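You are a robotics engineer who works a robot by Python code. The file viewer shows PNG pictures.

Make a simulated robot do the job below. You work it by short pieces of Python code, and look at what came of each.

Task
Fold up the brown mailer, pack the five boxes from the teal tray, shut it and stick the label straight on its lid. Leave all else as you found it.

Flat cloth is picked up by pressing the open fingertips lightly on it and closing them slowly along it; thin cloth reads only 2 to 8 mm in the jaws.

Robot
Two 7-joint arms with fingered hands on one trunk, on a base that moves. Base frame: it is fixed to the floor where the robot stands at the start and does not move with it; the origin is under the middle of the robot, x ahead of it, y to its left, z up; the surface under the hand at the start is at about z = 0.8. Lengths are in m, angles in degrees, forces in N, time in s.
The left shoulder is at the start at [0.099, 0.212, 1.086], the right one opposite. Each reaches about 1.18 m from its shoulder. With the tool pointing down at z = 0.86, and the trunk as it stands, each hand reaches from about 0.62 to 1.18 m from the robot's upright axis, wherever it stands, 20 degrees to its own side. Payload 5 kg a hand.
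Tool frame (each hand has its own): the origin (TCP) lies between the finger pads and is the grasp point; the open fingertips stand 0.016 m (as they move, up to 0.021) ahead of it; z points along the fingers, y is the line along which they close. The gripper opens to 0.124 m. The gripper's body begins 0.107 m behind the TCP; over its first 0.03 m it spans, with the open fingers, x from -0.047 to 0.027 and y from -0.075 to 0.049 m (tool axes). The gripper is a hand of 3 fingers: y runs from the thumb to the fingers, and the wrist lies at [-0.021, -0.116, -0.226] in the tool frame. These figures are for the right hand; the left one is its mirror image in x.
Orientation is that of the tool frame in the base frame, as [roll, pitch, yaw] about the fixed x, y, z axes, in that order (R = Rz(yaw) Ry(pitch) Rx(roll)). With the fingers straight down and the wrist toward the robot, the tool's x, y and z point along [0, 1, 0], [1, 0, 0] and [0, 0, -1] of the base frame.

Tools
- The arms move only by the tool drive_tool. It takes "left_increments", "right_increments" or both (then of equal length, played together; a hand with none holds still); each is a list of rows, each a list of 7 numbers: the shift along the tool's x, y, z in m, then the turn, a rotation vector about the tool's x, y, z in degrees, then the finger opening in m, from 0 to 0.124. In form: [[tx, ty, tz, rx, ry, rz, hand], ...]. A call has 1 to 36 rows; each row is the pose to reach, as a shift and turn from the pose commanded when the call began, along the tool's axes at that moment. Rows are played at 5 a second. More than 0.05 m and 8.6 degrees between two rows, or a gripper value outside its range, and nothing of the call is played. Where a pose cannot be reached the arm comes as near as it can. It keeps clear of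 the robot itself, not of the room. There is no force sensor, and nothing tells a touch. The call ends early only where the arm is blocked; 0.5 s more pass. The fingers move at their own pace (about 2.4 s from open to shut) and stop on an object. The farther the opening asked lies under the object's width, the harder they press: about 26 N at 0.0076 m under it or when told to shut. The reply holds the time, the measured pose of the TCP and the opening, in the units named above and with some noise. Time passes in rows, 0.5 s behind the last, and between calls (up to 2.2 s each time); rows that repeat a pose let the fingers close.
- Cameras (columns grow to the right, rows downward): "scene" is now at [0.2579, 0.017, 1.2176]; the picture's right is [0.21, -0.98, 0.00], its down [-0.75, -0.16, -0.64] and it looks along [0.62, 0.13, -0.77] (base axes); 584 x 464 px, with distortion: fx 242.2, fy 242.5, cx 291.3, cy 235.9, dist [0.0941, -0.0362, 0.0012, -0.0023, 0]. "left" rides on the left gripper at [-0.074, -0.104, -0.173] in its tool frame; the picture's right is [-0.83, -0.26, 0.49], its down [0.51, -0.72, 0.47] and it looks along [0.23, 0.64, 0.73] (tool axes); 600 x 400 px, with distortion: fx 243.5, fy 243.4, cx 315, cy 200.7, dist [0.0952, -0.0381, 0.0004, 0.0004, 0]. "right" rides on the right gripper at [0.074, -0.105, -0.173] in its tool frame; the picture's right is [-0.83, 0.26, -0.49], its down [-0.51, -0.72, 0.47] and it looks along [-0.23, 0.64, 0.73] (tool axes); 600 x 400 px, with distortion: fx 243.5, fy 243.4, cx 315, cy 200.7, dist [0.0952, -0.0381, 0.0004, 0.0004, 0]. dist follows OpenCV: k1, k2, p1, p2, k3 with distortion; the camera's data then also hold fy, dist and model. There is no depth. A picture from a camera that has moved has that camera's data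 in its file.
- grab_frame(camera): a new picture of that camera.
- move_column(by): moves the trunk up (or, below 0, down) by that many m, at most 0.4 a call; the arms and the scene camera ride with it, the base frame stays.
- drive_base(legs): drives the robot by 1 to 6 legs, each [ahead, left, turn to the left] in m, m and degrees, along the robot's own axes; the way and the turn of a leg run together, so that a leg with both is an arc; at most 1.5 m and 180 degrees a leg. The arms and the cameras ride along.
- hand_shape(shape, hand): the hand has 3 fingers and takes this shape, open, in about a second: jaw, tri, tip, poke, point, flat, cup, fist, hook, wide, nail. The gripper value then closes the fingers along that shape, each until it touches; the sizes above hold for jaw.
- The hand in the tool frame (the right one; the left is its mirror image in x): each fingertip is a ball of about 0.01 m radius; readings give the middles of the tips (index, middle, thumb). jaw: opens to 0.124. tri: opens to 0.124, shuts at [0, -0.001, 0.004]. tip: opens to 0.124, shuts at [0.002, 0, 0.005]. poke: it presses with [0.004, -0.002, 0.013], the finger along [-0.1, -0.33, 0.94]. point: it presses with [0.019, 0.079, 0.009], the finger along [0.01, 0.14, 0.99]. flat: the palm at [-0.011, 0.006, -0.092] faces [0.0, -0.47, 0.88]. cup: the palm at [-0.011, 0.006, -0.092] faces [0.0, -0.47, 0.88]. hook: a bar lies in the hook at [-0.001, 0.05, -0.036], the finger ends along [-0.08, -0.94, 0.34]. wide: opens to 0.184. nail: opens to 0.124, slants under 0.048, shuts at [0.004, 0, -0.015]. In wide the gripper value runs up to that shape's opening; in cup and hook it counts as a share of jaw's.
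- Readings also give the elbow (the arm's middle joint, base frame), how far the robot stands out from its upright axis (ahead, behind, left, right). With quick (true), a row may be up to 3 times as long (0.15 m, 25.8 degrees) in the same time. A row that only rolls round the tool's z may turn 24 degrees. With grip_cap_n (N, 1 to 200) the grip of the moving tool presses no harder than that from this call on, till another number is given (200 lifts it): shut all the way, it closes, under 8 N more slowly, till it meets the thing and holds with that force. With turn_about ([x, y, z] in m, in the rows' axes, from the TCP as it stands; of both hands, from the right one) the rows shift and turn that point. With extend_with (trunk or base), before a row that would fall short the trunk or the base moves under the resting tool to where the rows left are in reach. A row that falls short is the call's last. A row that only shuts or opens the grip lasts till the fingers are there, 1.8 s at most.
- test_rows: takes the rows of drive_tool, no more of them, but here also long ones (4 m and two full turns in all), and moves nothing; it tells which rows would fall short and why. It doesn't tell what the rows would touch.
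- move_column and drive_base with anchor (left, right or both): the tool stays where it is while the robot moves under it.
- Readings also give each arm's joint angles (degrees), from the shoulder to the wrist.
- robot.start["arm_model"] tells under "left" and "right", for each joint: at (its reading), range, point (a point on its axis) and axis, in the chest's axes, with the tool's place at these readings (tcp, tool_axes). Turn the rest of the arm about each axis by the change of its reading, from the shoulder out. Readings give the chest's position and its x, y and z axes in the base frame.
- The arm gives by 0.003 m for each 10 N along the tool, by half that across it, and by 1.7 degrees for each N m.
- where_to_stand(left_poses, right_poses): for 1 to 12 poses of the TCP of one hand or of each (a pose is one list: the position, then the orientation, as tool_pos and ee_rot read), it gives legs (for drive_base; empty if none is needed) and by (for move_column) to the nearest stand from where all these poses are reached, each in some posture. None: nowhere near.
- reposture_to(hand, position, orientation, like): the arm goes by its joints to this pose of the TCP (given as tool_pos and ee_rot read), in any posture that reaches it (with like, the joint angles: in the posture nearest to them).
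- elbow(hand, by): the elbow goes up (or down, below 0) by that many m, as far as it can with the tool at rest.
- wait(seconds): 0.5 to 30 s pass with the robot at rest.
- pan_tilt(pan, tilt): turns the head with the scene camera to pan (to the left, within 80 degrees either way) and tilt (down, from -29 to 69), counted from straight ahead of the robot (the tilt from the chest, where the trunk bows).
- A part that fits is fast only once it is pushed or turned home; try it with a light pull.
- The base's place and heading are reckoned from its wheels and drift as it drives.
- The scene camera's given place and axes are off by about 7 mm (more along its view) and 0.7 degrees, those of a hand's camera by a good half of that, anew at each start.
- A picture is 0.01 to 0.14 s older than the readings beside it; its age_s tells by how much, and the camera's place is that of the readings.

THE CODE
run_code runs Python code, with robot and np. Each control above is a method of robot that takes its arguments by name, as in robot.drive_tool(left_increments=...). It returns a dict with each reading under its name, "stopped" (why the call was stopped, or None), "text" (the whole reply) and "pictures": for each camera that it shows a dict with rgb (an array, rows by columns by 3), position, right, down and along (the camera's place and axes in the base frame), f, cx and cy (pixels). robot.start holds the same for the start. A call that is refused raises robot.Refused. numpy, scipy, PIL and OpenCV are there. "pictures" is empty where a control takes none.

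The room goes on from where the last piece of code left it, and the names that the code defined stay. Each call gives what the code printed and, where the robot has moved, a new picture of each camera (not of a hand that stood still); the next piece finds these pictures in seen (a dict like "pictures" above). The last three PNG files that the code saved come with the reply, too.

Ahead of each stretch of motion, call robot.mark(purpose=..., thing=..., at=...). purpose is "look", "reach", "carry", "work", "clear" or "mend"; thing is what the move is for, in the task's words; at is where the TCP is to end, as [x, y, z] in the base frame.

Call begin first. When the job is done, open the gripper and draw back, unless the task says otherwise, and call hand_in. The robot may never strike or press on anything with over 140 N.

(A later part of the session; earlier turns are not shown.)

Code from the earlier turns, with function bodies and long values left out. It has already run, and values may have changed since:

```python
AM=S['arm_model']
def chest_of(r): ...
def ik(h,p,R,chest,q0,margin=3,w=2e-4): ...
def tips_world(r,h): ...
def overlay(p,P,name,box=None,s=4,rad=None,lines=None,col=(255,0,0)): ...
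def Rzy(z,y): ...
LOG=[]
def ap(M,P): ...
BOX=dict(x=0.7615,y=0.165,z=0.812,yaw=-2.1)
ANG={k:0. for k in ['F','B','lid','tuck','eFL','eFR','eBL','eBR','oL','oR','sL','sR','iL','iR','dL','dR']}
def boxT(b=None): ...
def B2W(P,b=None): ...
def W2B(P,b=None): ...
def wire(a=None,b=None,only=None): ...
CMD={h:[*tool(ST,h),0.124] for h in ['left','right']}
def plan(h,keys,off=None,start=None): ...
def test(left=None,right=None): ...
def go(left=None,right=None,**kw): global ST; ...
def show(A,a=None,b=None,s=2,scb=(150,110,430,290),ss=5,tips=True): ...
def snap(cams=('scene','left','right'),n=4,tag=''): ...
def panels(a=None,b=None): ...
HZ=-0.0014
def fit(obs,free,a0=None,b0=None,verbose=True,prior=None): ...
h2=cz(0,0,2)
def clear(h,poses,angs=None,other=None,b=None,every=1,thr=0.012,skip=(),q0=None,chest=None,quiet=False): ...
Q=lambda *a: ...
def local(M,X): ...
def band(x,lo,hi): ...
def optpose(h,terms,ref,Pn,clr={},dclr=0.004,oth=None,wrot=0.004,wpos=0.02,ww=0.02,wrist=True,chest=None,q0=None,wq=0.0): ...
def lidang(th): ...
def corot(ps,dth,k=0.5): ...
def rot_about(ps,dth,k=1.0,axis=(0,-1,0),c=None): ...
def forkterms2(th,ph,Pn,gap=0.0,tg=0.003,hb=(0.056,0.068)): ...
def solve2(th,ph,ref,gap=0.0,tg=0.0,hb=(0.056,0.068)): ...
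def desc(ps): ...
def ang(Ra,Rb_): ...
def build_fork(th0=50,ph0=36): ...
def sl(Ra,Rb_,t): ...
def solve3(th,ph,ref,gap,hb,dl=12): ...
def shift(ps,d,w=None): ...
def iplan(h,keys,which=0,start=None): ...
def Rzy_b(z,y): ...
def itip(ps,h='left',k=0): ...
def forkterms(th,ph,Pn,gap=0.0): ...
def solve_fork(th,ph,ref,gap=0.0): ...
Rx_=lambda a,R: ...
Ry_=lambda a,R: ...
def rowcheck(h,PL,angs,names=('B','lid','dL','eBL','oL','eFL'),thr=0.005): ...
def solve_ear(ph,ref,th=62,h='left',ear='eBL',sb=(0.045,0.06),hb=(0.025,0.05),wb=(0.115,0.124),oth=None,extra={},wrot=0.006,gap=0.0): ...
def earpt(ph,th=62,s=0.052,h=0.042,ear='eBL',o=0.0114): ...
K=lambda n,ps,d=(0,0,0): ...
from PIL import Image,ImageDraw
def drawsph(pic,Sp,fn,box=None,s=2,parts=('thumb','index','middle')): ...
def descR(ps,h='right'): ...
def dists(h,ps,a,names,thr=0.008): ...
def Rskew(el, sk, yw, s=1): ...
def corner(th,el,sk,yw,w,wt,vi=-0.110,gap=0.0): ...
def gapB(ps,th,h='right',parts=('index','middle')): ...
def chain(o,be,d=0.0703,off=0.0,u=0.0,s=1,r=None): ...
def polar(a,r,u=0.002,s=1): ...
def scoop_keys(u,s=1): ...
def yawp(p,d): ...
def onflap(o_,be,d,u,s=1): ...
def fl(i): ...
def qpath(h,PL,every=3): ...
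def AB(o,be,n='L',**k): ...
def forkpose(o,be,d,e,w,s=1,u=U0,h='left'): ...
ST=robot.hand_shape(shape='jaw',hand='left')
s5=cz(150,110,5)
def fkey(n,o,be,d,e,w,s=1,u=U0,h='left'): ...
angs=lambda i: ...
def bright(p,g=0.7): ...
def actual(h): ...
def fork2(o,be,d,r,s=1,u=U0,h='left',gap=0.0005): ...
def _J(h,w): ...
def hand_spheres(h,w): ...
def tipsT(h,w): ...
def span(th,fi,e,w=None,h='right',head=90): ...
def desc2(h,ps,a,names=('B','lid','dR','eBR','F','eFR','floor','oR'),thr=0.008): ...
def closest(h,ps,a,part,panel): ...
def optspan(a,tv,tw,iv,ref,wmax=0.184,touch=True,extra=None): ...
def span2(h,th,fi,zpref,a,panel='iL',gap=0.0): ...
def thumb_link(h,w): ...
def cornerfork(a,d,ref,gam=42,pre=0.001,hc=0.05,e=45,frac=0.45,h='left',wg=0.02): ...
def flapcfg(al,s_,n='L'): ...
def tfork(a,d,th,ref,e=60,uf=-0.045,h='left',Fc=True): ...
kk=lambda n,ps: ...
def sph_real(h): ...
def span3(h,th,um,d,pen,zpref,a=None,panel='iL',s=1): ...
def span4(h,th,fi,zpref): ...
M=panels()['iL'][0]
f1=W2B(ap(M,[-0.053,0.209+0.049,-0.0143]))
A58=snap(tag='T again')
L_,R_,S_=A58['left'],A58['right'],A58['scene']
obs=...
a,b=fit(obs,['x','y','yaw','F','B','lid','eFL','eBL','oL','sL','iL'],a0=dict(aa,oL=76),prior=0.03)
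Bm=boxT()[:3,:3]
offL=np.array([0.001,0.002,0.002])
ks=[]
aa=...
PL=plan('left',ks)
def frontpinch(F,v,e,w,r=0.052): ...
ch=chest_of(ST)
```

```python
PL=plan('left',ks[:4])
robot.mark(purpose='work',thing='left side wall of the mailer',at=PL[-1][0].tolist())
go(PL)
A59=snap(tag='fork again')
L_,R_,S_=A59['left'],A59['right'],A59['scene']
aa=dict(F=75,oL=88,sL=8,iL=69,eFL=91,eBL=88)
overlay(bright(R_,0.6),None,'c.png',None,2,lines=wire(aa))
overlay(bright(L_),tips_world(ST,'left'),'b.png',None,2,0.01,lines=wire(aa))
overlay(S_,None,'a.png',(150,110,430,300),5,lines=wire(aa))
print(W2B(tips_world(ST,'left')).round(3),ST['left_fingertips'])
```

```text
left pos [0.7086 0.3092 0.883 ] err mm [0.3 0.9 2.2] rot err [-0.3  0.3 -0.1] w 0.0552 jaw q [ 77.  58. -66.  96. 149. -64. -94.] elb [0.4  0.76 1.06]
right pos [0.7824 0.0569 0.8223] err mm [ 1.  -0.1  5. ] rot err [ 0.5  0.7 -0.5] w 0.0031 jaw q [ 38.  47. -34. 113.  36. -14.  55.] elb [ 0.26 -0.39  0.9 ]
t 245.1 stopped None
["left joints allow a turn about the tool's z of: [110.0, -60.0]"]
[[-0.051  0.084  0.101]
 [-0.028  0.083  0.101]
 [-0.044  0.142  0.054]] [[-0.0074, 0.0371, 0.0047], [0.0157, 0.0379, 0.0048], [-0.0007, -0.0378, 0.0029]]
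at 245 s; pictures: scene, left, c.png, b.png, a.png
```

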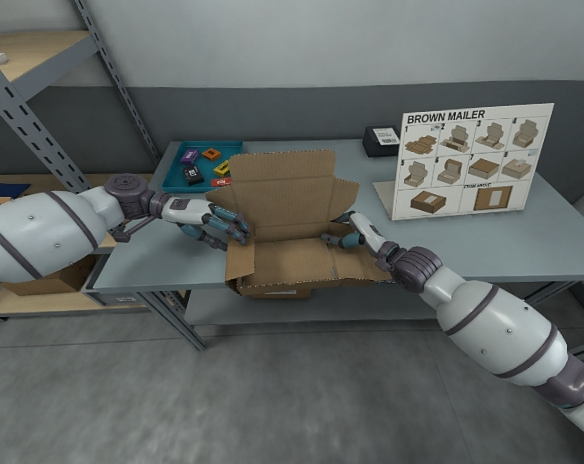

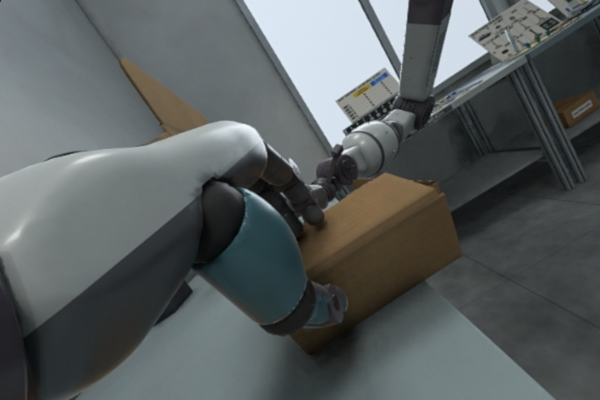

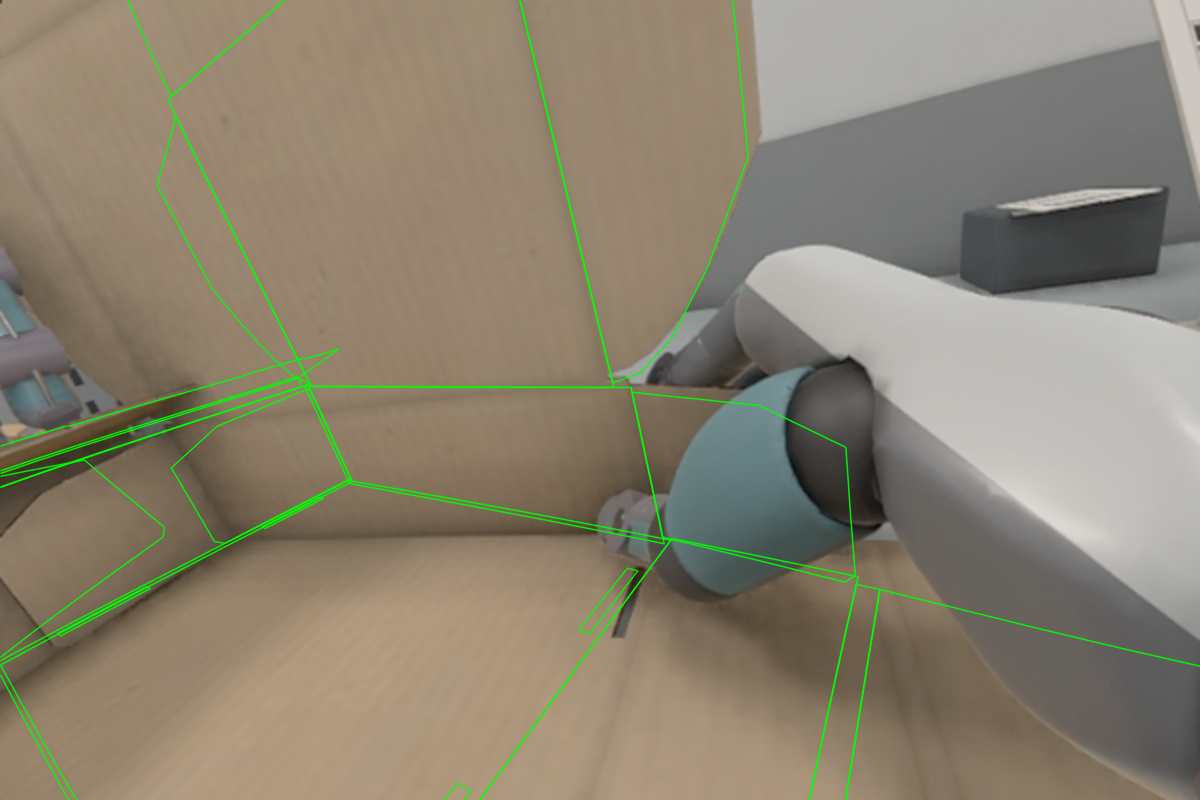

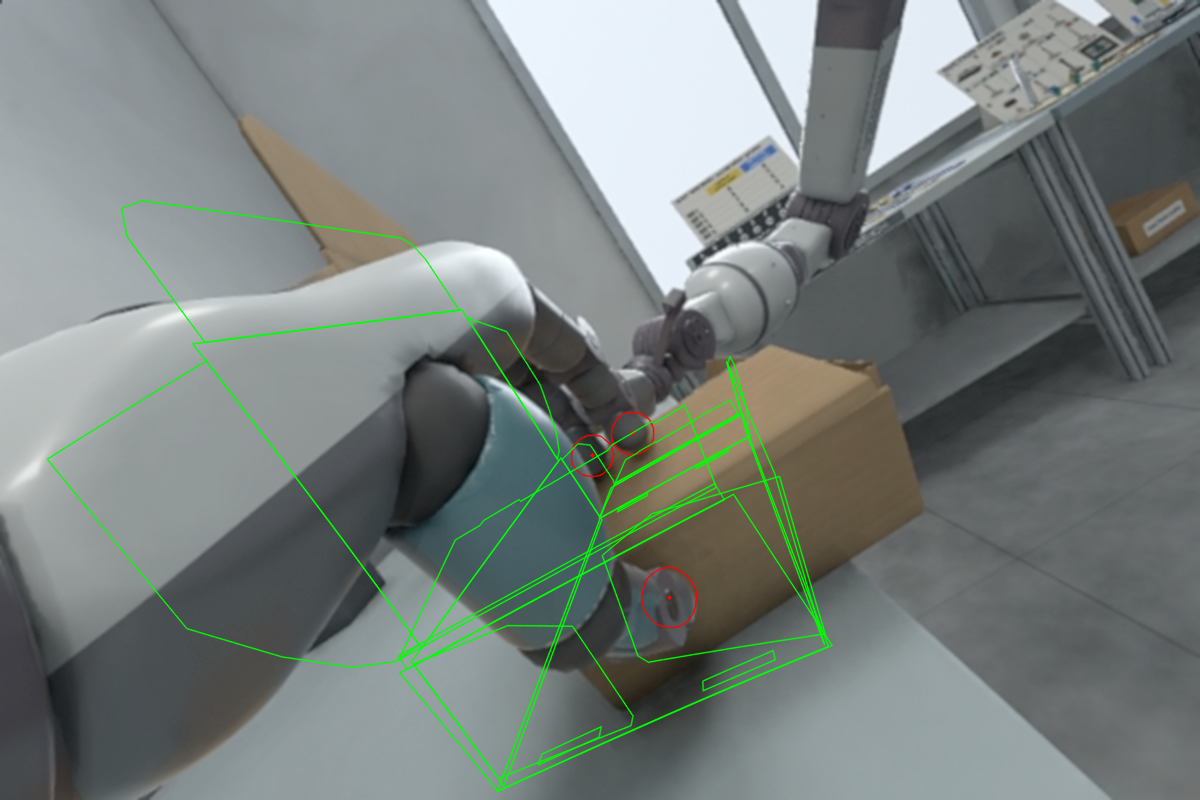

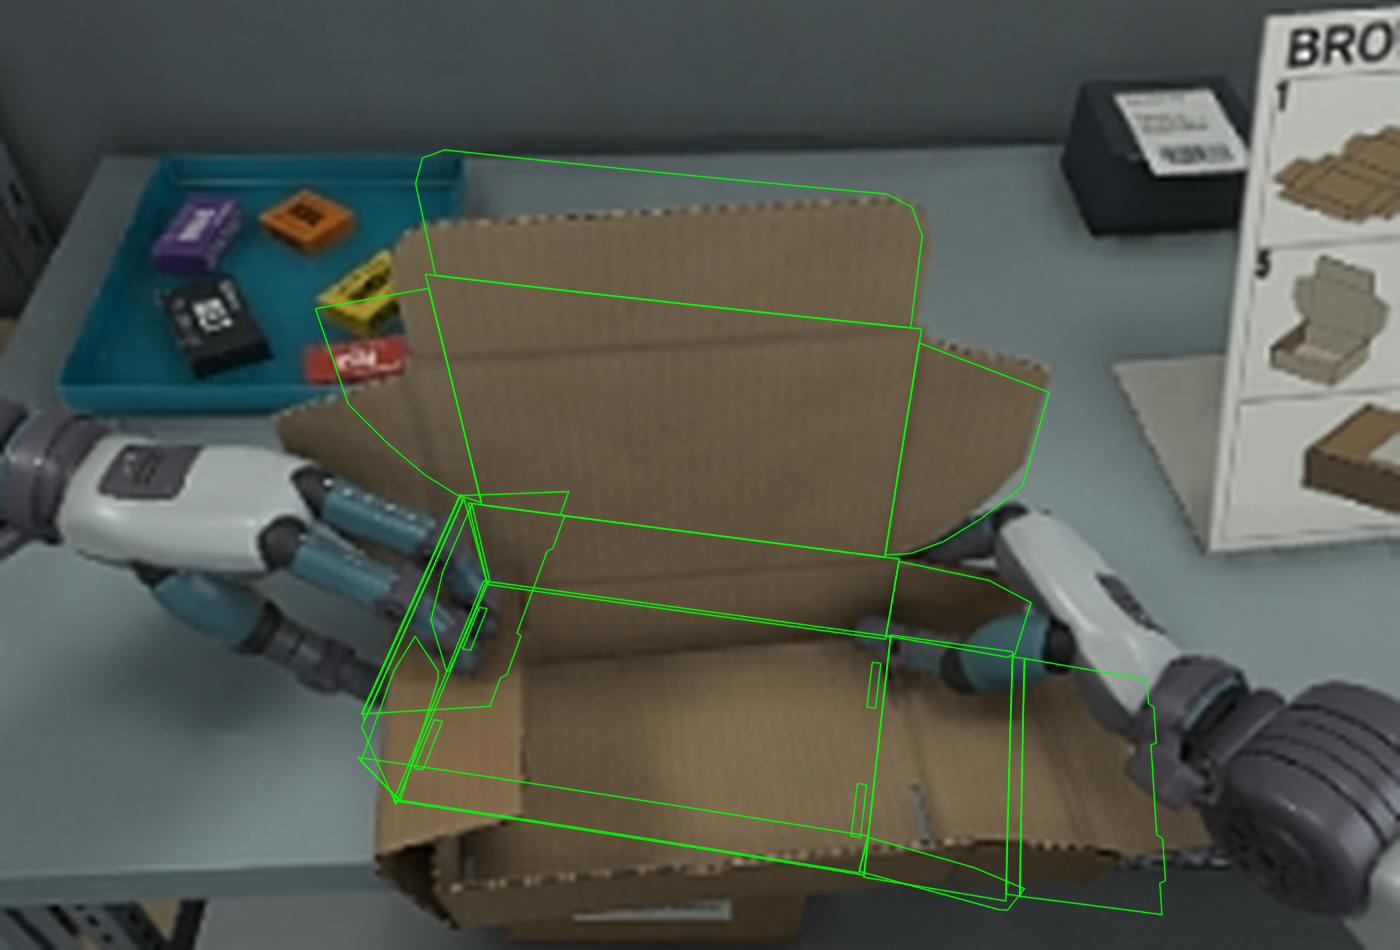

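```python
obs=[(L_,'oL',(-.083,.129,-.0028),h2(924,510)),(L_,'oL',(.083,.129,-.0028),h2(620,710)),(L_,'oL',(-.083,.202,-.0028),h2(887,386)),(L_,'iL',(-.0757,.2793,-.0028),h2(771,345)),
(R_,'floor',(.0818,.126,0),h2(236,540)),(R_,'floor',(.0265,-.12,0),h2(611,637)),(R_,'B',(.1548,-.1262,0),h2(632,383)),(R_,'iL',(.0757,.2793,-.0014),h2(193,384)),(R_,'eBL',(.089,.2025,0),h2(52,645)),
(S_,'F',(-.1548,.1262,-.0014),s5(435,890)),(S_,'F',(-.1548,-.1262,-.0014),s5(975,842)),(S_,'dR',(.286,-.181,0),s5(1050,369)),(S_,'dL',(.286,.181,0),s5(272,416)),(S_,'iL',(-.0757,.2793,-.0028),s5(521,811)),(S_,'oL',(-.083,.202,-.0028),s5(377,868)),(S_,'floor',(-.0265,-.1225,0),s5(917,786))]
a,b=fit(obs,['x','y','yaw','F','B','lid','eBL','oL','sL','iL'],a0=dict(aa,oL=72,iL=95),b0=dict(BOX,x=0.694,y=0.168,yaw=5),prior=0.03)
BOX.update({k:float(b[k]) for k in('x','y','yaw')}); Bm=boxT()[:3,:3]; ANG.update({k:float(a[k]) for k in('F','B','lid','eFL','eBL','oL','sL','iL')})
print(W2B(tips_world(ST,'left')).round(4)); print(ap(np.linalg.inv(panels()['iL'][0]),tips_world(ST,'left')).round(4)); print(W2B(tips_world(ST,'right')).round(4))
print(dists('left',actual('left'),{},['oL','iL','lid','dL'],0.03))
overlay(S_,None,'a.png',(150,110,430,300),5,lines=wire())
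```

```text
{'x': (np.float64(0.6946), np.float64(0.6)), 'y': (np.float64(0.1669), np.float64(0.7)), 'yaw': (np.float64(5.5969), np.float64(0.2)), 'F': (np.float64(75.1), np.float64(1.5)), 'B': (np.float64(91.8), np.float64(1.8)), 'lid': (np.float64(-0.4), np.float64(3.1)), 'eBL': (np.float64(80.6), np.float64(4.1)), 'oL': (np.float64(72.3), np.float64(1.0)), 'sL': (np.float64(-19.3), np.float64(17.9)), 'iL': (np.float64(109.3), np.float64(16.4))}
res [3.4 6.7 0.7 2.4 2.5 2.4 2.  2.1 0.9 0.5 0.6 0.8 1.  2.6 0.6 0.3]
[[0.012  0.1124 0.1009]
 [0.034  0.1052 0.1012]
 [0.0347 0.1662 0.0535]]
[[ 0.012   0.2582 -0.0142]
 [ 0.034   0.2652 -0.0123]
 [ 0.0347  0.1925  0.0146]]
[[ 0.0862 -0.1075  0.0287]
 [ 0.0884 -0.1274  0.0098]
 [ 0.0702 -0.1147  0.017 ]]
{'in-iL': 1, 'mi-iL': -1, 'mi-lid': 22, 'mi-dL': 8, 'th-oL': 6, 'th-iL': 11, 'pa-dL': -10}
at 245 s; pictures: a.png
```

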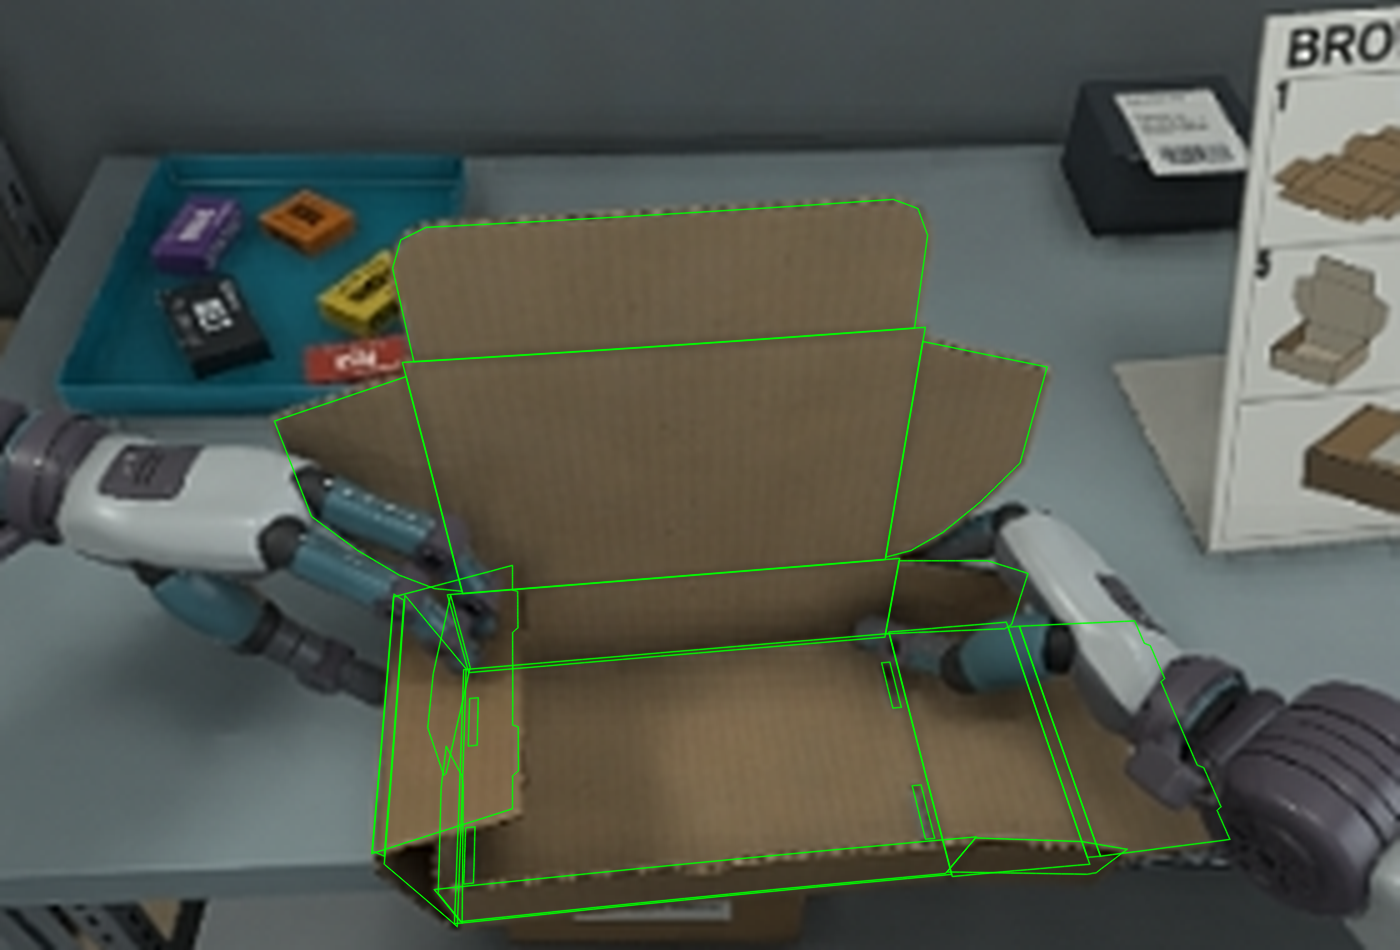

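```python
import inspect
A60=snap(tag='resume')
show(A60)
for h in('left','right'): print(h, W2B(tips_world(ST,h)).round(4).tolist(), ST[h+'_width'], CMD[h][2], np.round(ST[h+'_joint angles']))
```

```text
left [[0.012, 0.1124, 0.1009], [0.034, 0.1052, 0.1012], [0.0347, 0.1662, 0.0535]] 0.0552 0.05702924384908709 [ 77.  58. -66.  96. 149. -64. -94.]
right [[0.0862, -0.1075, 0.0287], [0.0884, -0.1274, 0.0098], [0.0702, -0.1147, 0.017]] 0.0031 0.0 [ 38.  47. -34. 113.  36. -14.  55.]
at 245 s; pictures: a.png, b.png, c.png
```

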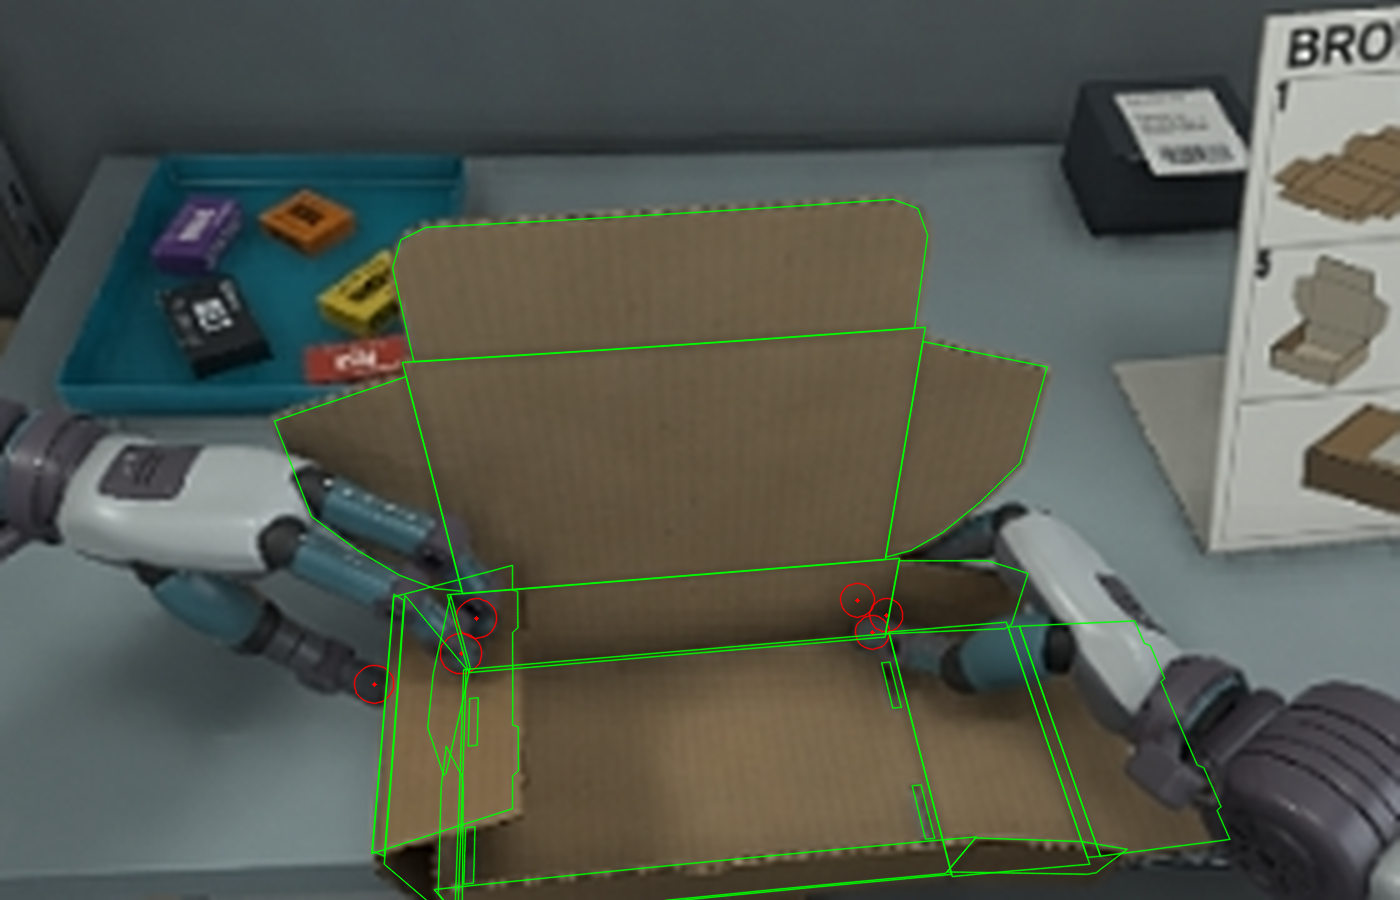

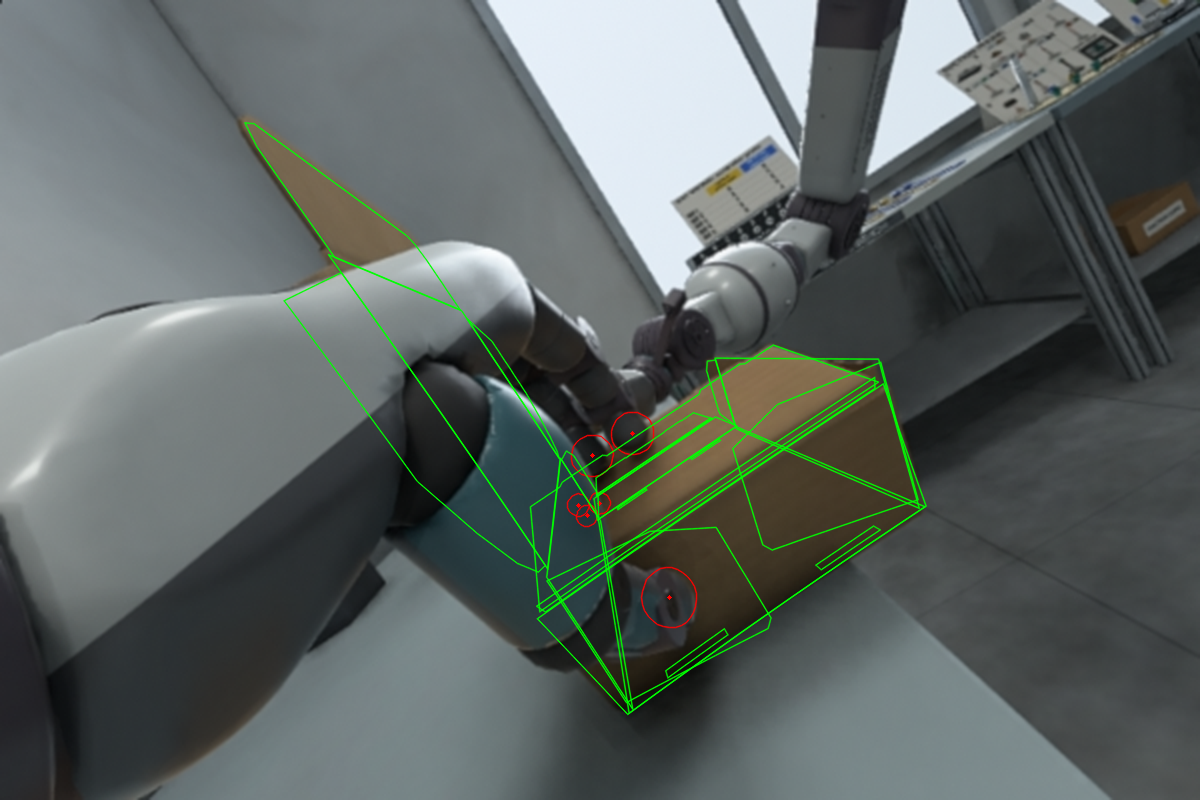

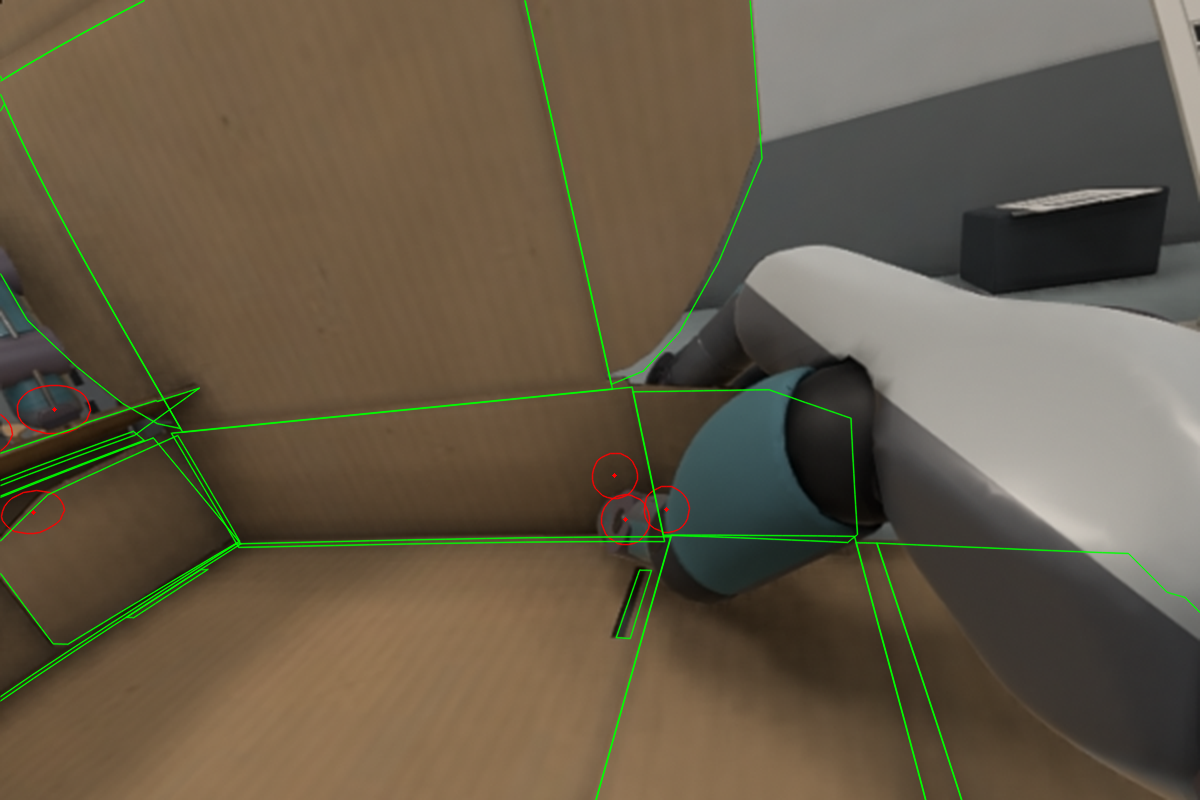

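```python
for w in (0.0,0.06,0.124,0.168,0.184):
    J=_J('right',w); print(w,{k:np.round(v,3).tolist() for k,v in J.items()})
print(ST['text'])
```

```text
0.0 {'index': [[0.008, 0.038, -0.098], [0.008, 0.058, -0.044], [0.008, 0.069, -0.013], [0.008, 0.071, 0.004]], 'middle': [[-0.018, 0.04, -0.1], [-0.017, 0.076, -0.052], [-0.016, 0.079, -0.016], [-0.016, 0.072, 0.005]], 'thumb': [[0.008, -0.035, -0.122], [0.006, -0.042, -0.09], [0.004, -0.05, -0.062], [0.002, -0.065, -0.023], [0.0, -0.072, 0.002]]}
0.06 {'index': [[0.008, 0.038, -0.098], [0.008, 0.058, -0.044], [0.008, 0.069, -0.013], [0.008, 0.071, 0.004]], 'middle': [[-0.018, 0.04, -0.1], [-0.017, 0.076, -0.052], [-0.016, 0.079, -0.016], [-0.016, 0.072, 0.005]], 'thumb': [[0.008, -0.035, -0.122], [0.006, -0.042, -0.09], [0.004, -0.05, -0.062], [0.002, -0.065, -0.023], [0.0, -0.072, 0.002]]}
0.124 {'index': [[0.008, 0.038, -0.098], [0.008, 0.058, -0.044], [0.008, 0.069, -0.013], [0.008, 0.071, 0.004]], 'middle': [[-0.018, 0.04, -0.1], [-0.017, 0.076, -0.052], [-0.016, 0.079, -0.016], [-0.016, 0.072, 0.005]], 'thumb': [[0.008, -0.035, -0.122], [0.006, -0.042, -0.09], [0.004, -0.05, -0.062], [0.002, -0.065, -0.023], [0.0, -0.072, 0.002]]}
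0.168 {'index': [[0.008, 0.038, -0.098], [0.008, 0.076, -0.061], [0.008, 0.09, -0.031], [0.008, 0.094, -0.011]], 'middle': [[-0.018, 0.04, -0.1], [-0.017, 0.088, -0.068], [-0.016, 0.095, -0.032], [-0.015, 0.093, -0.01]], 'thumb': [[0.008, -0.035, -0.122], [0.006, -0.045, -0.091], [0.004, -0.057, -0.065], [0.002, -0.078, -0.032], [0.0, -0.095, -0.012]]}
0.184 {'index': [[0.008, 0.038, -0.098], [0.008, 0.083, -0.07], [0.008, 0.097, -0.04], [0.008, 0.102, -0.019]], 'middle': [[-0.018, 0.04, -0.1], [-0.017, 0.093, -0.076], [-0.016, 0.101, -0.04], [-0.015, 0.101, -0.018]], 'thumb': [[0.008, -0.035, -0.122], [0.006, -0.046, -0.092], [0.004, -0.06, -0.066], [0.002, -0.083, -0.037], [0.0, -0.103, -0.019]]}
time_s: 245.1
left_tool_pos: [0.7086, 0.3092, 0.883]
left_ee_rot: [139.4, 0.3, -10.9]
left_width: 0.0552
left_shape: jaw
left_fingertips: [[-0.0074, 0.0371, 0.0047], [0.0157, 0.0379, 0.0048], [-0.0007, -0.0378, 0.0029]]
left_joint angles: [77.0, 57.7, -65.6, 95.7, 148.7, -64.4, -93.7]
left_elbow: [0.4, 0.7563, 1.0585]
right_tool_pos: [0.7824, 0.0569, 0.8223]
right_ee_rot: [144.4, -44.6, 115.0]
right_width: 0.0031
right_shape: jaw
right_fingertips: [[0.0112, 0.0112, 0.0058], [-0.016, 0.0076, 0.003], [0.0019, -0.0073, 0.0016]]
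right_joint angles: [37.6, 47.1, -33.8, 113.3, 35.5, -14.1, 54.7]
right_elbow: [0.2596, -0.3885, 0.9033]
left joints allow a turn about the tool's z of: [110.0, -60.0]
trunk travel left (down, up): [-0.427, 0.137]
robot x, y, heading: [0.1011, 0.1593, 0.2]
stands out: [0.734, 0.262, 0.689, 0.646]
chest position: [0.1567, 0.1604, 1.2409]
chest axes: [[0.8857, -0.0003, -0.4643], [0.0003, 1.0, -0.0001], [0.4643, -0.0001, 0.8857]]
head pan, tilt: [0.0, 50.4]
at 245 s; pictures: none, as the robot has not moved
```

```python
for i,A in enumerate(LOG):
    if i<36: continue
    s=A['st']; 
    print(i,s['time_s'],A['tag'],'| L',W2B(tips_world(s,'left')).round(3).tolist(),np.round(s['left_joint angles']).tolist(),'| R',np.round(s['right_tool_pos'],3).tolist())
print(AM['left']['range'])
```

```text
36 172.9 left flap lift 2 | L [[0.093, 0.219, 0.058], [0.116, 0.258, 0.094], [0.104, 0.283, 0.05]] [86.0, 60.0, -70.0, 93.0, -61.0, 66.0, 105.0] | R [0.803, 0.065, 0.826]
37 174.6 left flap lift 3 | L [[0.084, 0.175, 0.088], [0.107, 0.207, 0.13], [0.097, 0.239, 0.089]] [93.0, 57.0, -73.0, 100.0, -72.0, 68.0, 119.0] | R [0.803, 0.066, 0.824]
38 179.6 left flap scoop | L [[0.088, 0.214, 0.103], [0.115, 0.265, 0.098], [0.096, 0.251, 0.051]] [68.0, 54.0, -55.0, 78.0, -20.0, 78.0, 77.0] | R [0.803, 0.066, 0.824]
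39 185.2 left flap lift 4 | L [[0.08, 0.17, 0.085], [0.104, 0.208, 0.121], [0.092, 0.234, 0.075]] [89.0, 58.0, -70.0, 98.0, -63.0, 65.0, 112.0] | R [0.803, 0.066, 0.824]
40 189.5 turned for overhang | L [[0.089, 0.21, 0.016], [0.108, 0.249, 0.054], [0.103, 0.274, 0.007]] [82.0, 60.0, -69.0, 95.0, -64.0, 59.0, 98.0] | R [0.805, 0.077, 0.823]
41 194.1 hook lift | L [[-0.029, 0.196, 0.096], [-0.02, 0.25, 0.111], [-0.036, 0.249, 0.061]] [66.0, 77.0, -64.0, 116.0, -29.0, 37.0, 86.0] | R [0.807, 0.077, 0.824]
42 195.9 curled | L [[-0.006, 0.118, 0.149], [0.009, 0.174, 0.154], [-0.008, 0.167, 0.103]] [68.0, 67.0, -60.0, 112.0, -25.0, 41.0, 86.0] | R [0.807, 0.077, 0.824]
43 195.9 resume | L [[-0.006, 0.118, 0.149], [0.009, 0.174, 0.154], [-0.008, 0.167, 0.103]] [68.0, 67.0, -60.0, 112.0, -25.0, 41.0, 86.0] | R [0.807, 0.077, 0.824]
44 199.6 left jaw, flap released | L [[0.002, 0.278, 0.152], [0.025, 0.283, 0.147], [0.01, 0.367, 0.043]] [60.0, 76.0, -56.0, 94.0, -7.0, 68.0, 68.0] | R [0.807, 0.077, 0.824]
45 205.6 left fork 50 | L [[0.003, 0.099, 0.121], [0.028, 0.099, 0.121], [0.012, 0.149, 0.051]] [63.0, 62.0, -59.0, 104.0, -12.0, 49.0, 70.0] | R [0.807, 0.077, 0.824]
46 208.0 left fork 105 | L [[0.005, 0.085, 0.091], [0.029, 0.084, 0.091], [0.014, 0.15, 0.059]] [87.0, 65.0, -79.0, 112.0, -47.0, 38.0, 107.0] | R [0.79, 0.076, 0.824]
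47 210.3 eased | L [[0.005, 0.118, 0.131], [0.029, 0.118, 0.131], [0.013, 0.153, 0.057]] [59.0, 61.0, -57.0, 100.0, -3.0, 56.0, 63.0] | R [0.8, 0.075, 0.824]
48 212.4 back wall up | L [[0.004, 0.116, 0.13], [0.029, 0.116, 0.13], [0.014, 0.152, 0.057]] [59.0, 61.0, -57.0, 100.0, -3.0, 56.0, 63.0] | R [0.79, 0.076, 0.827]
49 212.4 settled? | L [[0.004, 0.116, 0.13], [0.029, 0.116, 0.13], [0.014, 0.152, 0.057]] [59.0, 61.0, -57.0, 100.0, -3.0, 56.0, 63.0] | R [0.79, 0.076, 0.827]
50 215.3 back wall up 2 | L [[0.004, 0.116, 0.13], [0.029, 0.116, 0.13], [0.014, 0.151, 0.057]] [59.0, 61.0, -57.0, 100.0, -3.0, 56.0, 63.0] | R [0.79, 0.075, 0.823]
51 217.6 back wall up 3 | L [[0.006, 0.115, 0.128], [0.029, 0.116, 0.13], [0.014, 0.151, 0.057]] [59.0, 61.0, -57.0, 100.0, -3.0, 56.0, 63.0] | R [0.784, 0.057, 0.82]
52 220.6 left fork 85 b | L [[-0.004, 0.078, 0.096], [0.021, 0.073, 0.096], [0.009, 0.143, 0.054]] [82.0, 64.0, -75.0, 110.0, -38.0, 42.0, 96.0] | R [0.782, 0.058, 0.821]
53 222.6 left fork 115 | L [[-0.005, 0.076, 0.087], [0.02, 0.071, 0.09], [0.007, 0.137, 0.067]] [93.0, 63.0, -83.0, 113.0, -56.0, 41.0, 116.0] | R [0.783, 0.056, 0.819]
54 225.4 eased 2 | L [[-0.001, 0.096, 0.117], [0.024, 0.095, 0.115], [0.01, 0.147, 0.052]] [68.0, 62.0, -63.0, 104.0, -16.0, 50.0, 75.0] | R [0.783, 0.057, 0.821]
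55 229.5 front pushed | L [[-0.046, 0.09, 0.12], [-0.027, 0.102, 0.113], [-0.097, 0.124, 0.054]] [16.0, 60.0, -23.0, 132.0, 9.0, 2.0, 60.0] | R [0.784, 0.058, 0.819]
56 233.1 T 40 | L [[-0.046, 0.072, 0.066], [-0.023, 0.081, 0.06], [-0.083, 0.118, 0.049]] [119.0, 68.0, -124.0, 132.0, 27.0, -14.0, 71.0] | R [0.784, 0.058, 0.819]
57 234.9 T 65 | L [[-0.045, 0.083, 0.055], [-0.017, 0.09, 0.049], [-0.073, 0.116, 0.051]] [125.0, 61.0, -126.0, 134.0, 37.0, -33.0, 72.0] | R [0.781, 0.059, 0.822]
58 238.2 thumb round | L [[-0.023, 0.098, 0.049], [-0.001, 0.095, 0.048], [-0.016, 0.168, 0.048]] [124.0, 57.0, -118.0, 118.0, 109.0, -38.0, -44.0] | R [0.783, 0.056, 0.821]
59 241.4 T again | L [[-0.012, 0.102, 0.091], [0.013, 0.1, 0.09], [-0.02, 0.147, 0.056]] [71.0, 68.0, -67.0, 114.0, 148.0, -33.0, -78.0] | R [0.783, 0.057, 0.822]
60 245.1 fork again | L [[0.012, 0.112, 0.101], [0.034, 0.105, 0.101], [0.035, 0.166, 0.054]] [77.0, 58.0, -66.0, 96.0, 149.0, -64.0, -94.0] | R [0.782, 0.057, 0.822]
61 245.1 resume | L [[0.012, 0.112, 0.101], [0.034, 0.105, 0.101], [0.035, 0.166, 0.054]] [77.0, 58.0, -66.0, 96.0, 149.0, -64.0, -94.0] | R [0.782, 0.057, 0.822]
[[-66.0, 170.0], [-23.0, 147.0], [-147.0, 147.0], [2.0, 144.0], [-164.0, 164.0], [-115.0, 115.0], [-172.0, 172.0]]
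at 245 s; pictures: none, as the robot has not moved
```

```python
def montage(L,name,cols=2):
    h=max(i.shape[0] for i in L); w=max(i.shape[1] for i in L); rows=(len(L)+cols-1)//cols
    M=np.zeros((rows*h,cols*w,3),np.uint8)
    for k,i in enumerate(L): M[(k//cols)*h:(k//cols)*h+i.shape[0],(k%cols)*w:(k%cols)*w+i.shape[1]]=i
    Image.fromarray(M).save(name)
ids=[55,56,57,58]
montage([overlay(LOG[i]['scene'],None,None,(190,190,330,310),5) for i in ids],'a.png')
montage([overlay(LOG[i]['left'],None,None,(150,100,550,400),2) for i in ids],'b.png')
montage([bright(overlay(LOG[i]['right'],None,None,(0,150,200,400),3)) if False else overlay(LOG[i]['right'],None,None,(0,150,200,400),3) for i in ids],'c.png',4)
```

```text
at 245 s; pictures: a.png, b.png
```

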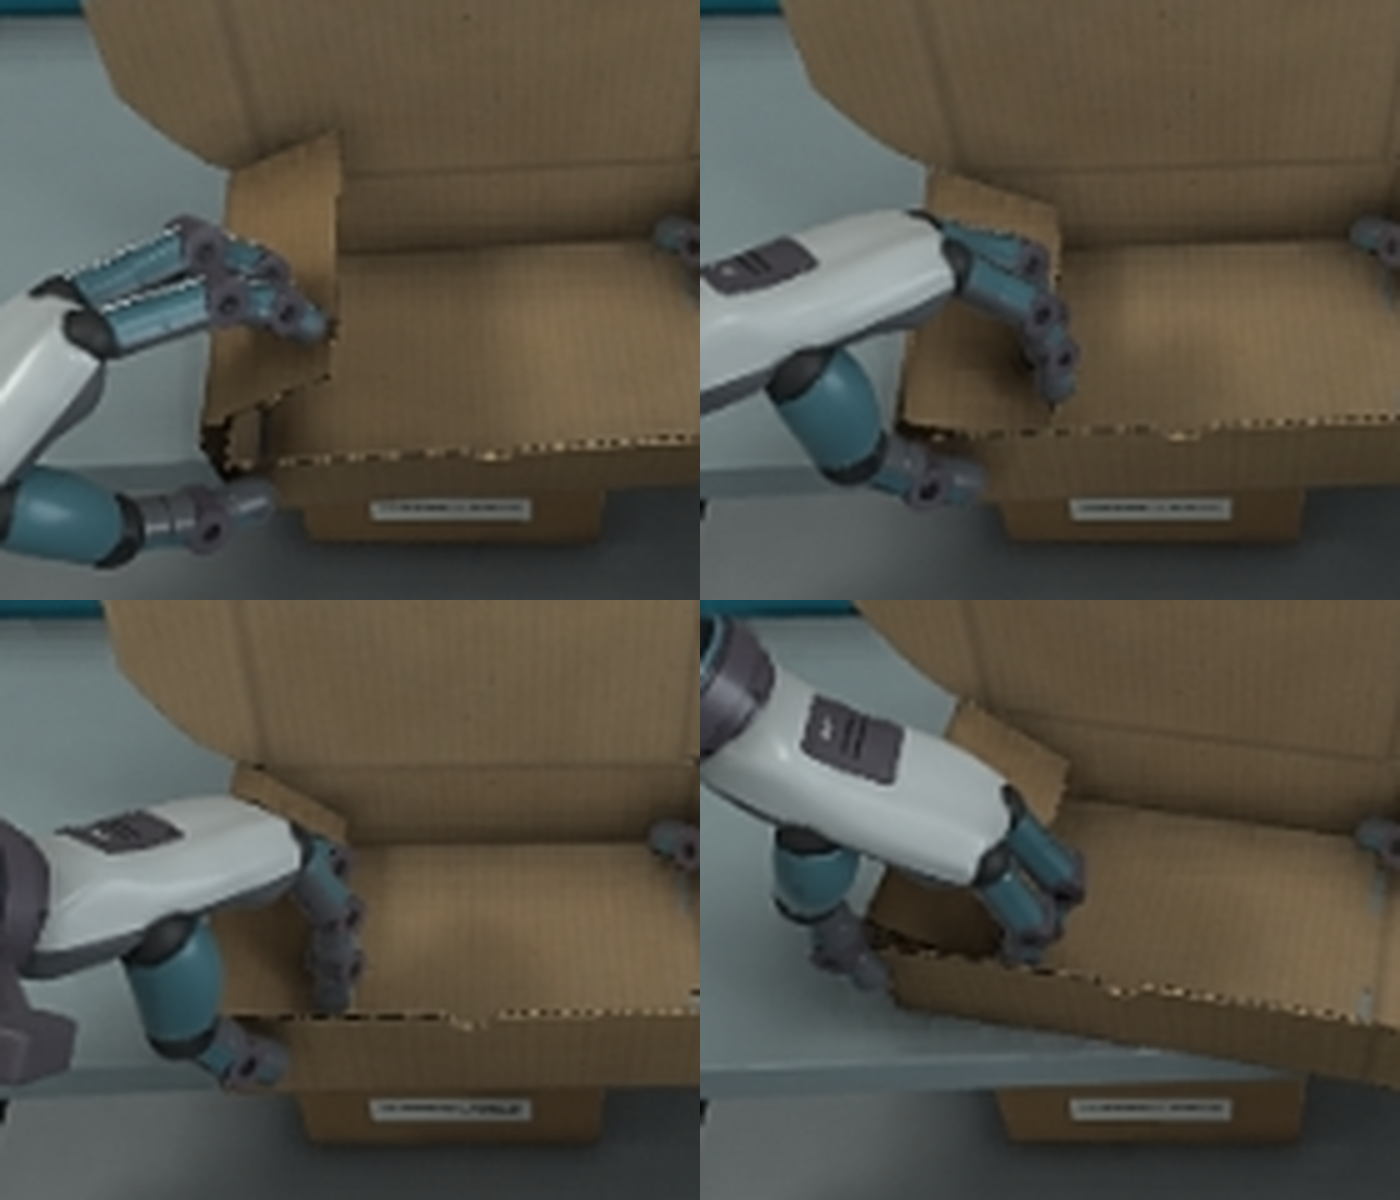

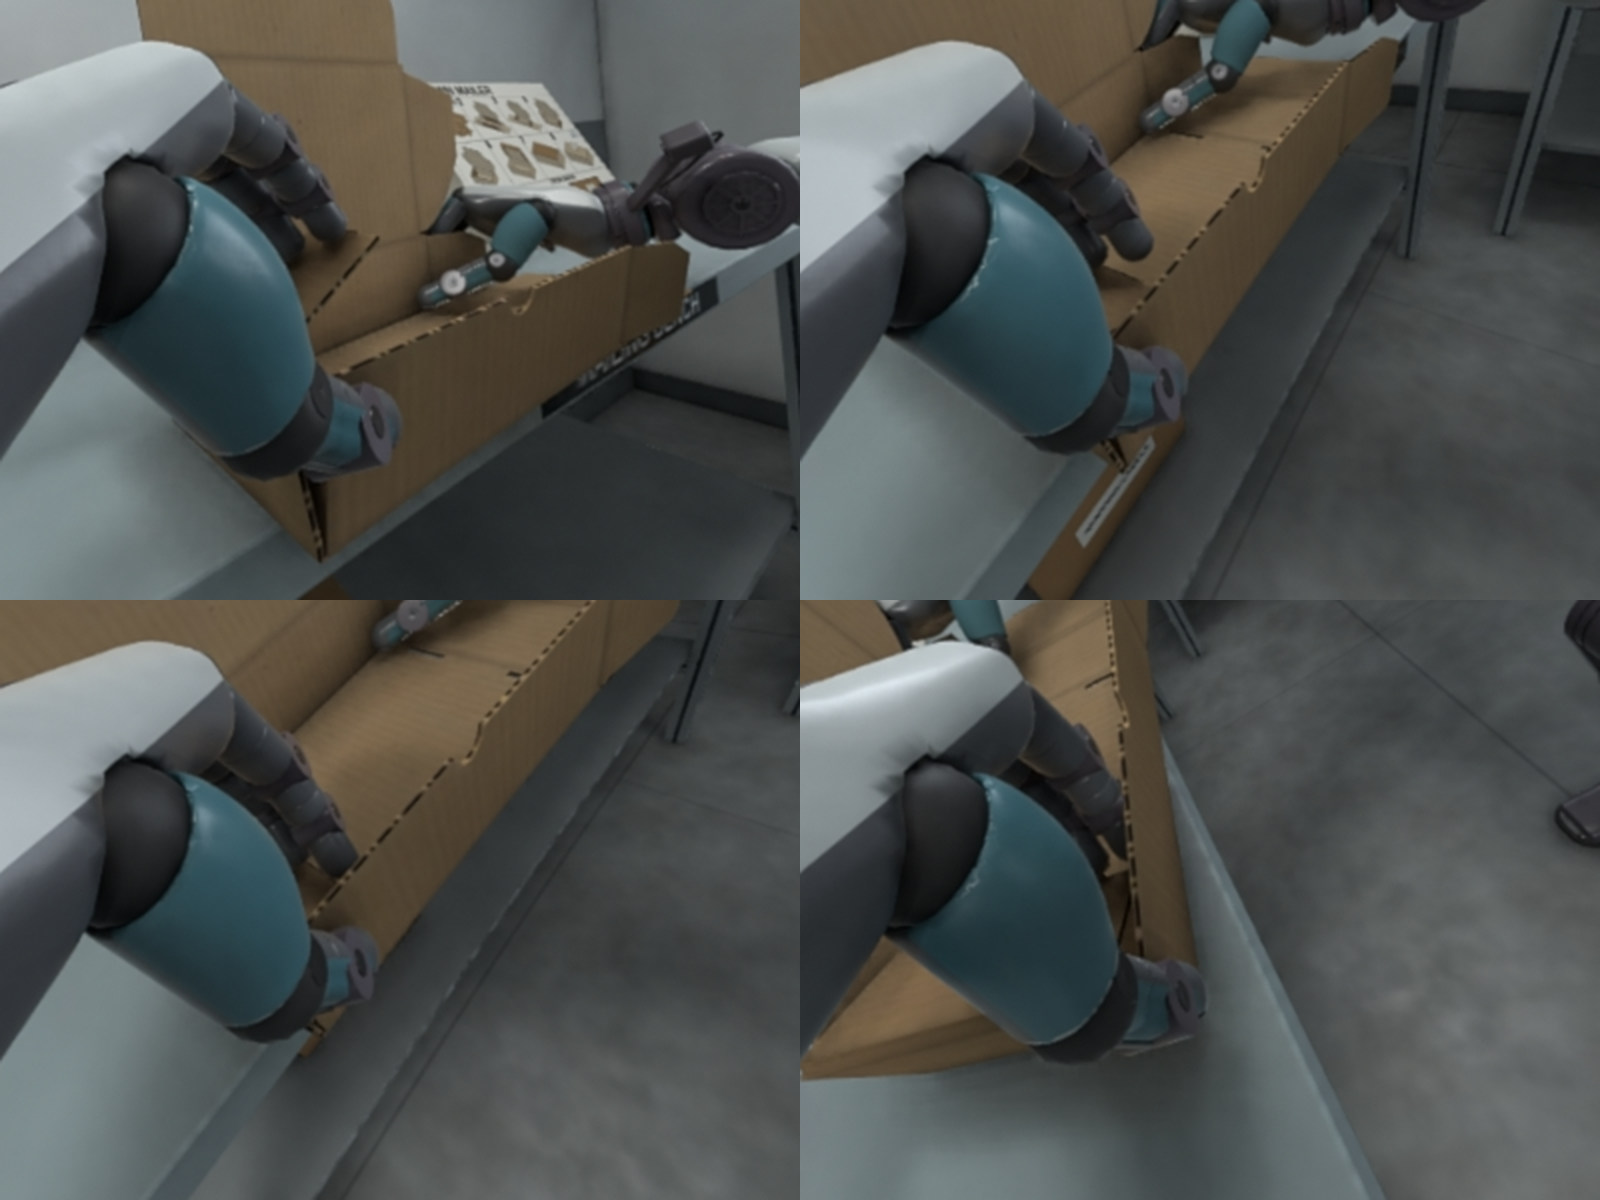

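```python
def topfork(f,t,u,h='left',s=1):
    """f,t: (v,w) of finger tips' mean and thumb tip (box frame); u of thumb"""
    dv=np.array(f)-np.array(t); sep=np.linalg.norm(dv)
    ws=np.linspace(0,0.124,125); S=[np.linalg.norm((tipsT(h,x)[:2].mean(0)-tipsT(h,x)[2])[1:]) for x in ws]; w=float(np.interp(sep,S,ws))
    T=tipsT(h,w); d=(T[:2].mean(0)-T[2]); e=np.degrees(np.arctan2(-s*dv[0],dv[1]))-np.degrees(np.arctan2(d[2],d[1]))
    R=Q(-90*s,e); return [B2W([u,t[0],t[1]])-R@T[2],R,w],e
ps1,e=topfork((0.1225,0.095),(0.1425,0.064),0.018); print(e); a1=dict(oL=89,sL=5,iL=78,eBL=90)
desc2('left',ps1,a1,names=('B','lid','dL','oL','sL','iL','F'),thr=0.02)
PL=plan('left',[kk(10,ps1)])
test(left=PL)
def ang(i):
    th=W2B(tipsT('left',PL[i][2])[2]@PL[i][1].T+PL[i][0]+offL); o=max(72,np.degrees(np.arctan2(th[2],th[1]-0.129)+np.arcsin(0.012/np.hypot(th[2],th[1]-0.129)))); return dict(oL=o,sL=5,iL=78)
rowcheck('left',PL,ang,names=('B','lid','dL','oL','iL'),thr=0.008)
clear('left',PL,ang,skip=('oL','iL','sL'))
print(HZ, offL)
```

```text
31.430631859579997
  w 0.017 [[0.01, 0.123, 0.095], [0.034, 0.122, 0.095], [0.018, 0.142, 0.064]] {'in-oL': 13, 'in-sL': 7, 'in-iL': 4, 'mi-oL': 13, 'mi-sL': 7, 'mi-iL': 4, 'th-oL': 0, 'th-sL': 2, 'th-iL': 7}
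left 10 rows, max step [0.001 3.058]
every row is in reach
left fingertips at the last pose, as now bent (base frame): [[0.694, 0.279, 0.913], [0.718, 0.281, 0.914], [0.697, 0.32, 0.849]]
0 {'oL': 72, 'sL': 5, 'iL': 78} th [0.034 0.164 0.05 ] ix [0.01  0.112 0.099] {'in-iL': -7, 'mi-iL': -10, 'th-oL': 5, 'pa-dL': -8}
1 {'oL': 72, 'sL': 5, 'iL': 78} th [0.032 0.161 0.051] ix [0.011 0.113 0.099] {'in-iL': -7, 'mi-iL': -9, 'th-oL': 3, 'pa-dL': -5}
2 {'oL': 72, 'sL': 5, 'iL': 78} th [0.029 0.159 0.052] ix [0.011 0.114 0.099] {'in-iL': -7, 'mi-iL': -9, 'th-oL': 0, 'pa-dL': -2}
3 {'oL': 74, 'sL': 5, 'iL': 78} th [0.027 0.155 0.053] ix [0.011 0.115 0.098] {'in-iL': -5, 'mi-iL': -6, 'th-oL': -2, 'pa-dL': 2}
4 {'oL': 77, 'sL': 5, 'iL': 78} th [0.025 0.152 0.055] ix [0.01  0.116 0.097] {'in-iL': -2, 'mi-iL': -3, 'th-oL': -2, 'pa-dL': 6}
5 {'oL': 80, 'sL': 5, 'iL': 78} th [0.022 0.149 0.056] ix [0.01  0.118 0.096] {'in-iL': 0, 'mi-iL': -1, 'th-oL': -2}
6 {'oL': 83, 'sL': 5, 'iL': 78} th [0.021 0.146 0.058] ix [0.01  0.119 0.096] {'in-iL': 1, 'mi-iL': 1, 'th-oL': -2}
7 {'oL': 86, 'sL': 5, 'iL': 78} th [0.019 0.144 0.06 ] ix [0.009 0.12  0.095] {'in-iL': 1, 'mi-iL': 1, 'th-oL': -2}
8 {'oL': 87, 'sL': 5, 'iL': 78} th [0.018 0.142 0.061] ix [0.009 0.12  0.094] {'in-iL': 2, 'mi-iL': 2, 'th-oL': -2}
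9 {'oL': 89, 'sL': 5, 'iL': 78} th [0.017 0.141 0.062] ix [0.008 0.121 0.093] {'in-iL': 1, 'mi-iL': 1, 'th-oL': -2, 'th-iL': 8}
  middle-dL: min 9.7 mm at row 0 (rows 0..1)
  palm-dL: min -7.6 mm at row 0 (rows 0..5)
  thumb-eBL: min -6.4 mm at row 9 (rows 2..9)
  end q [  52.   57.  -44.  101.  161.  -54. -105.] elbow [0.31 0.76 0.99]
-0.0014 [0.001 0.002 0.002]
at 245 s; pictures: scene
```

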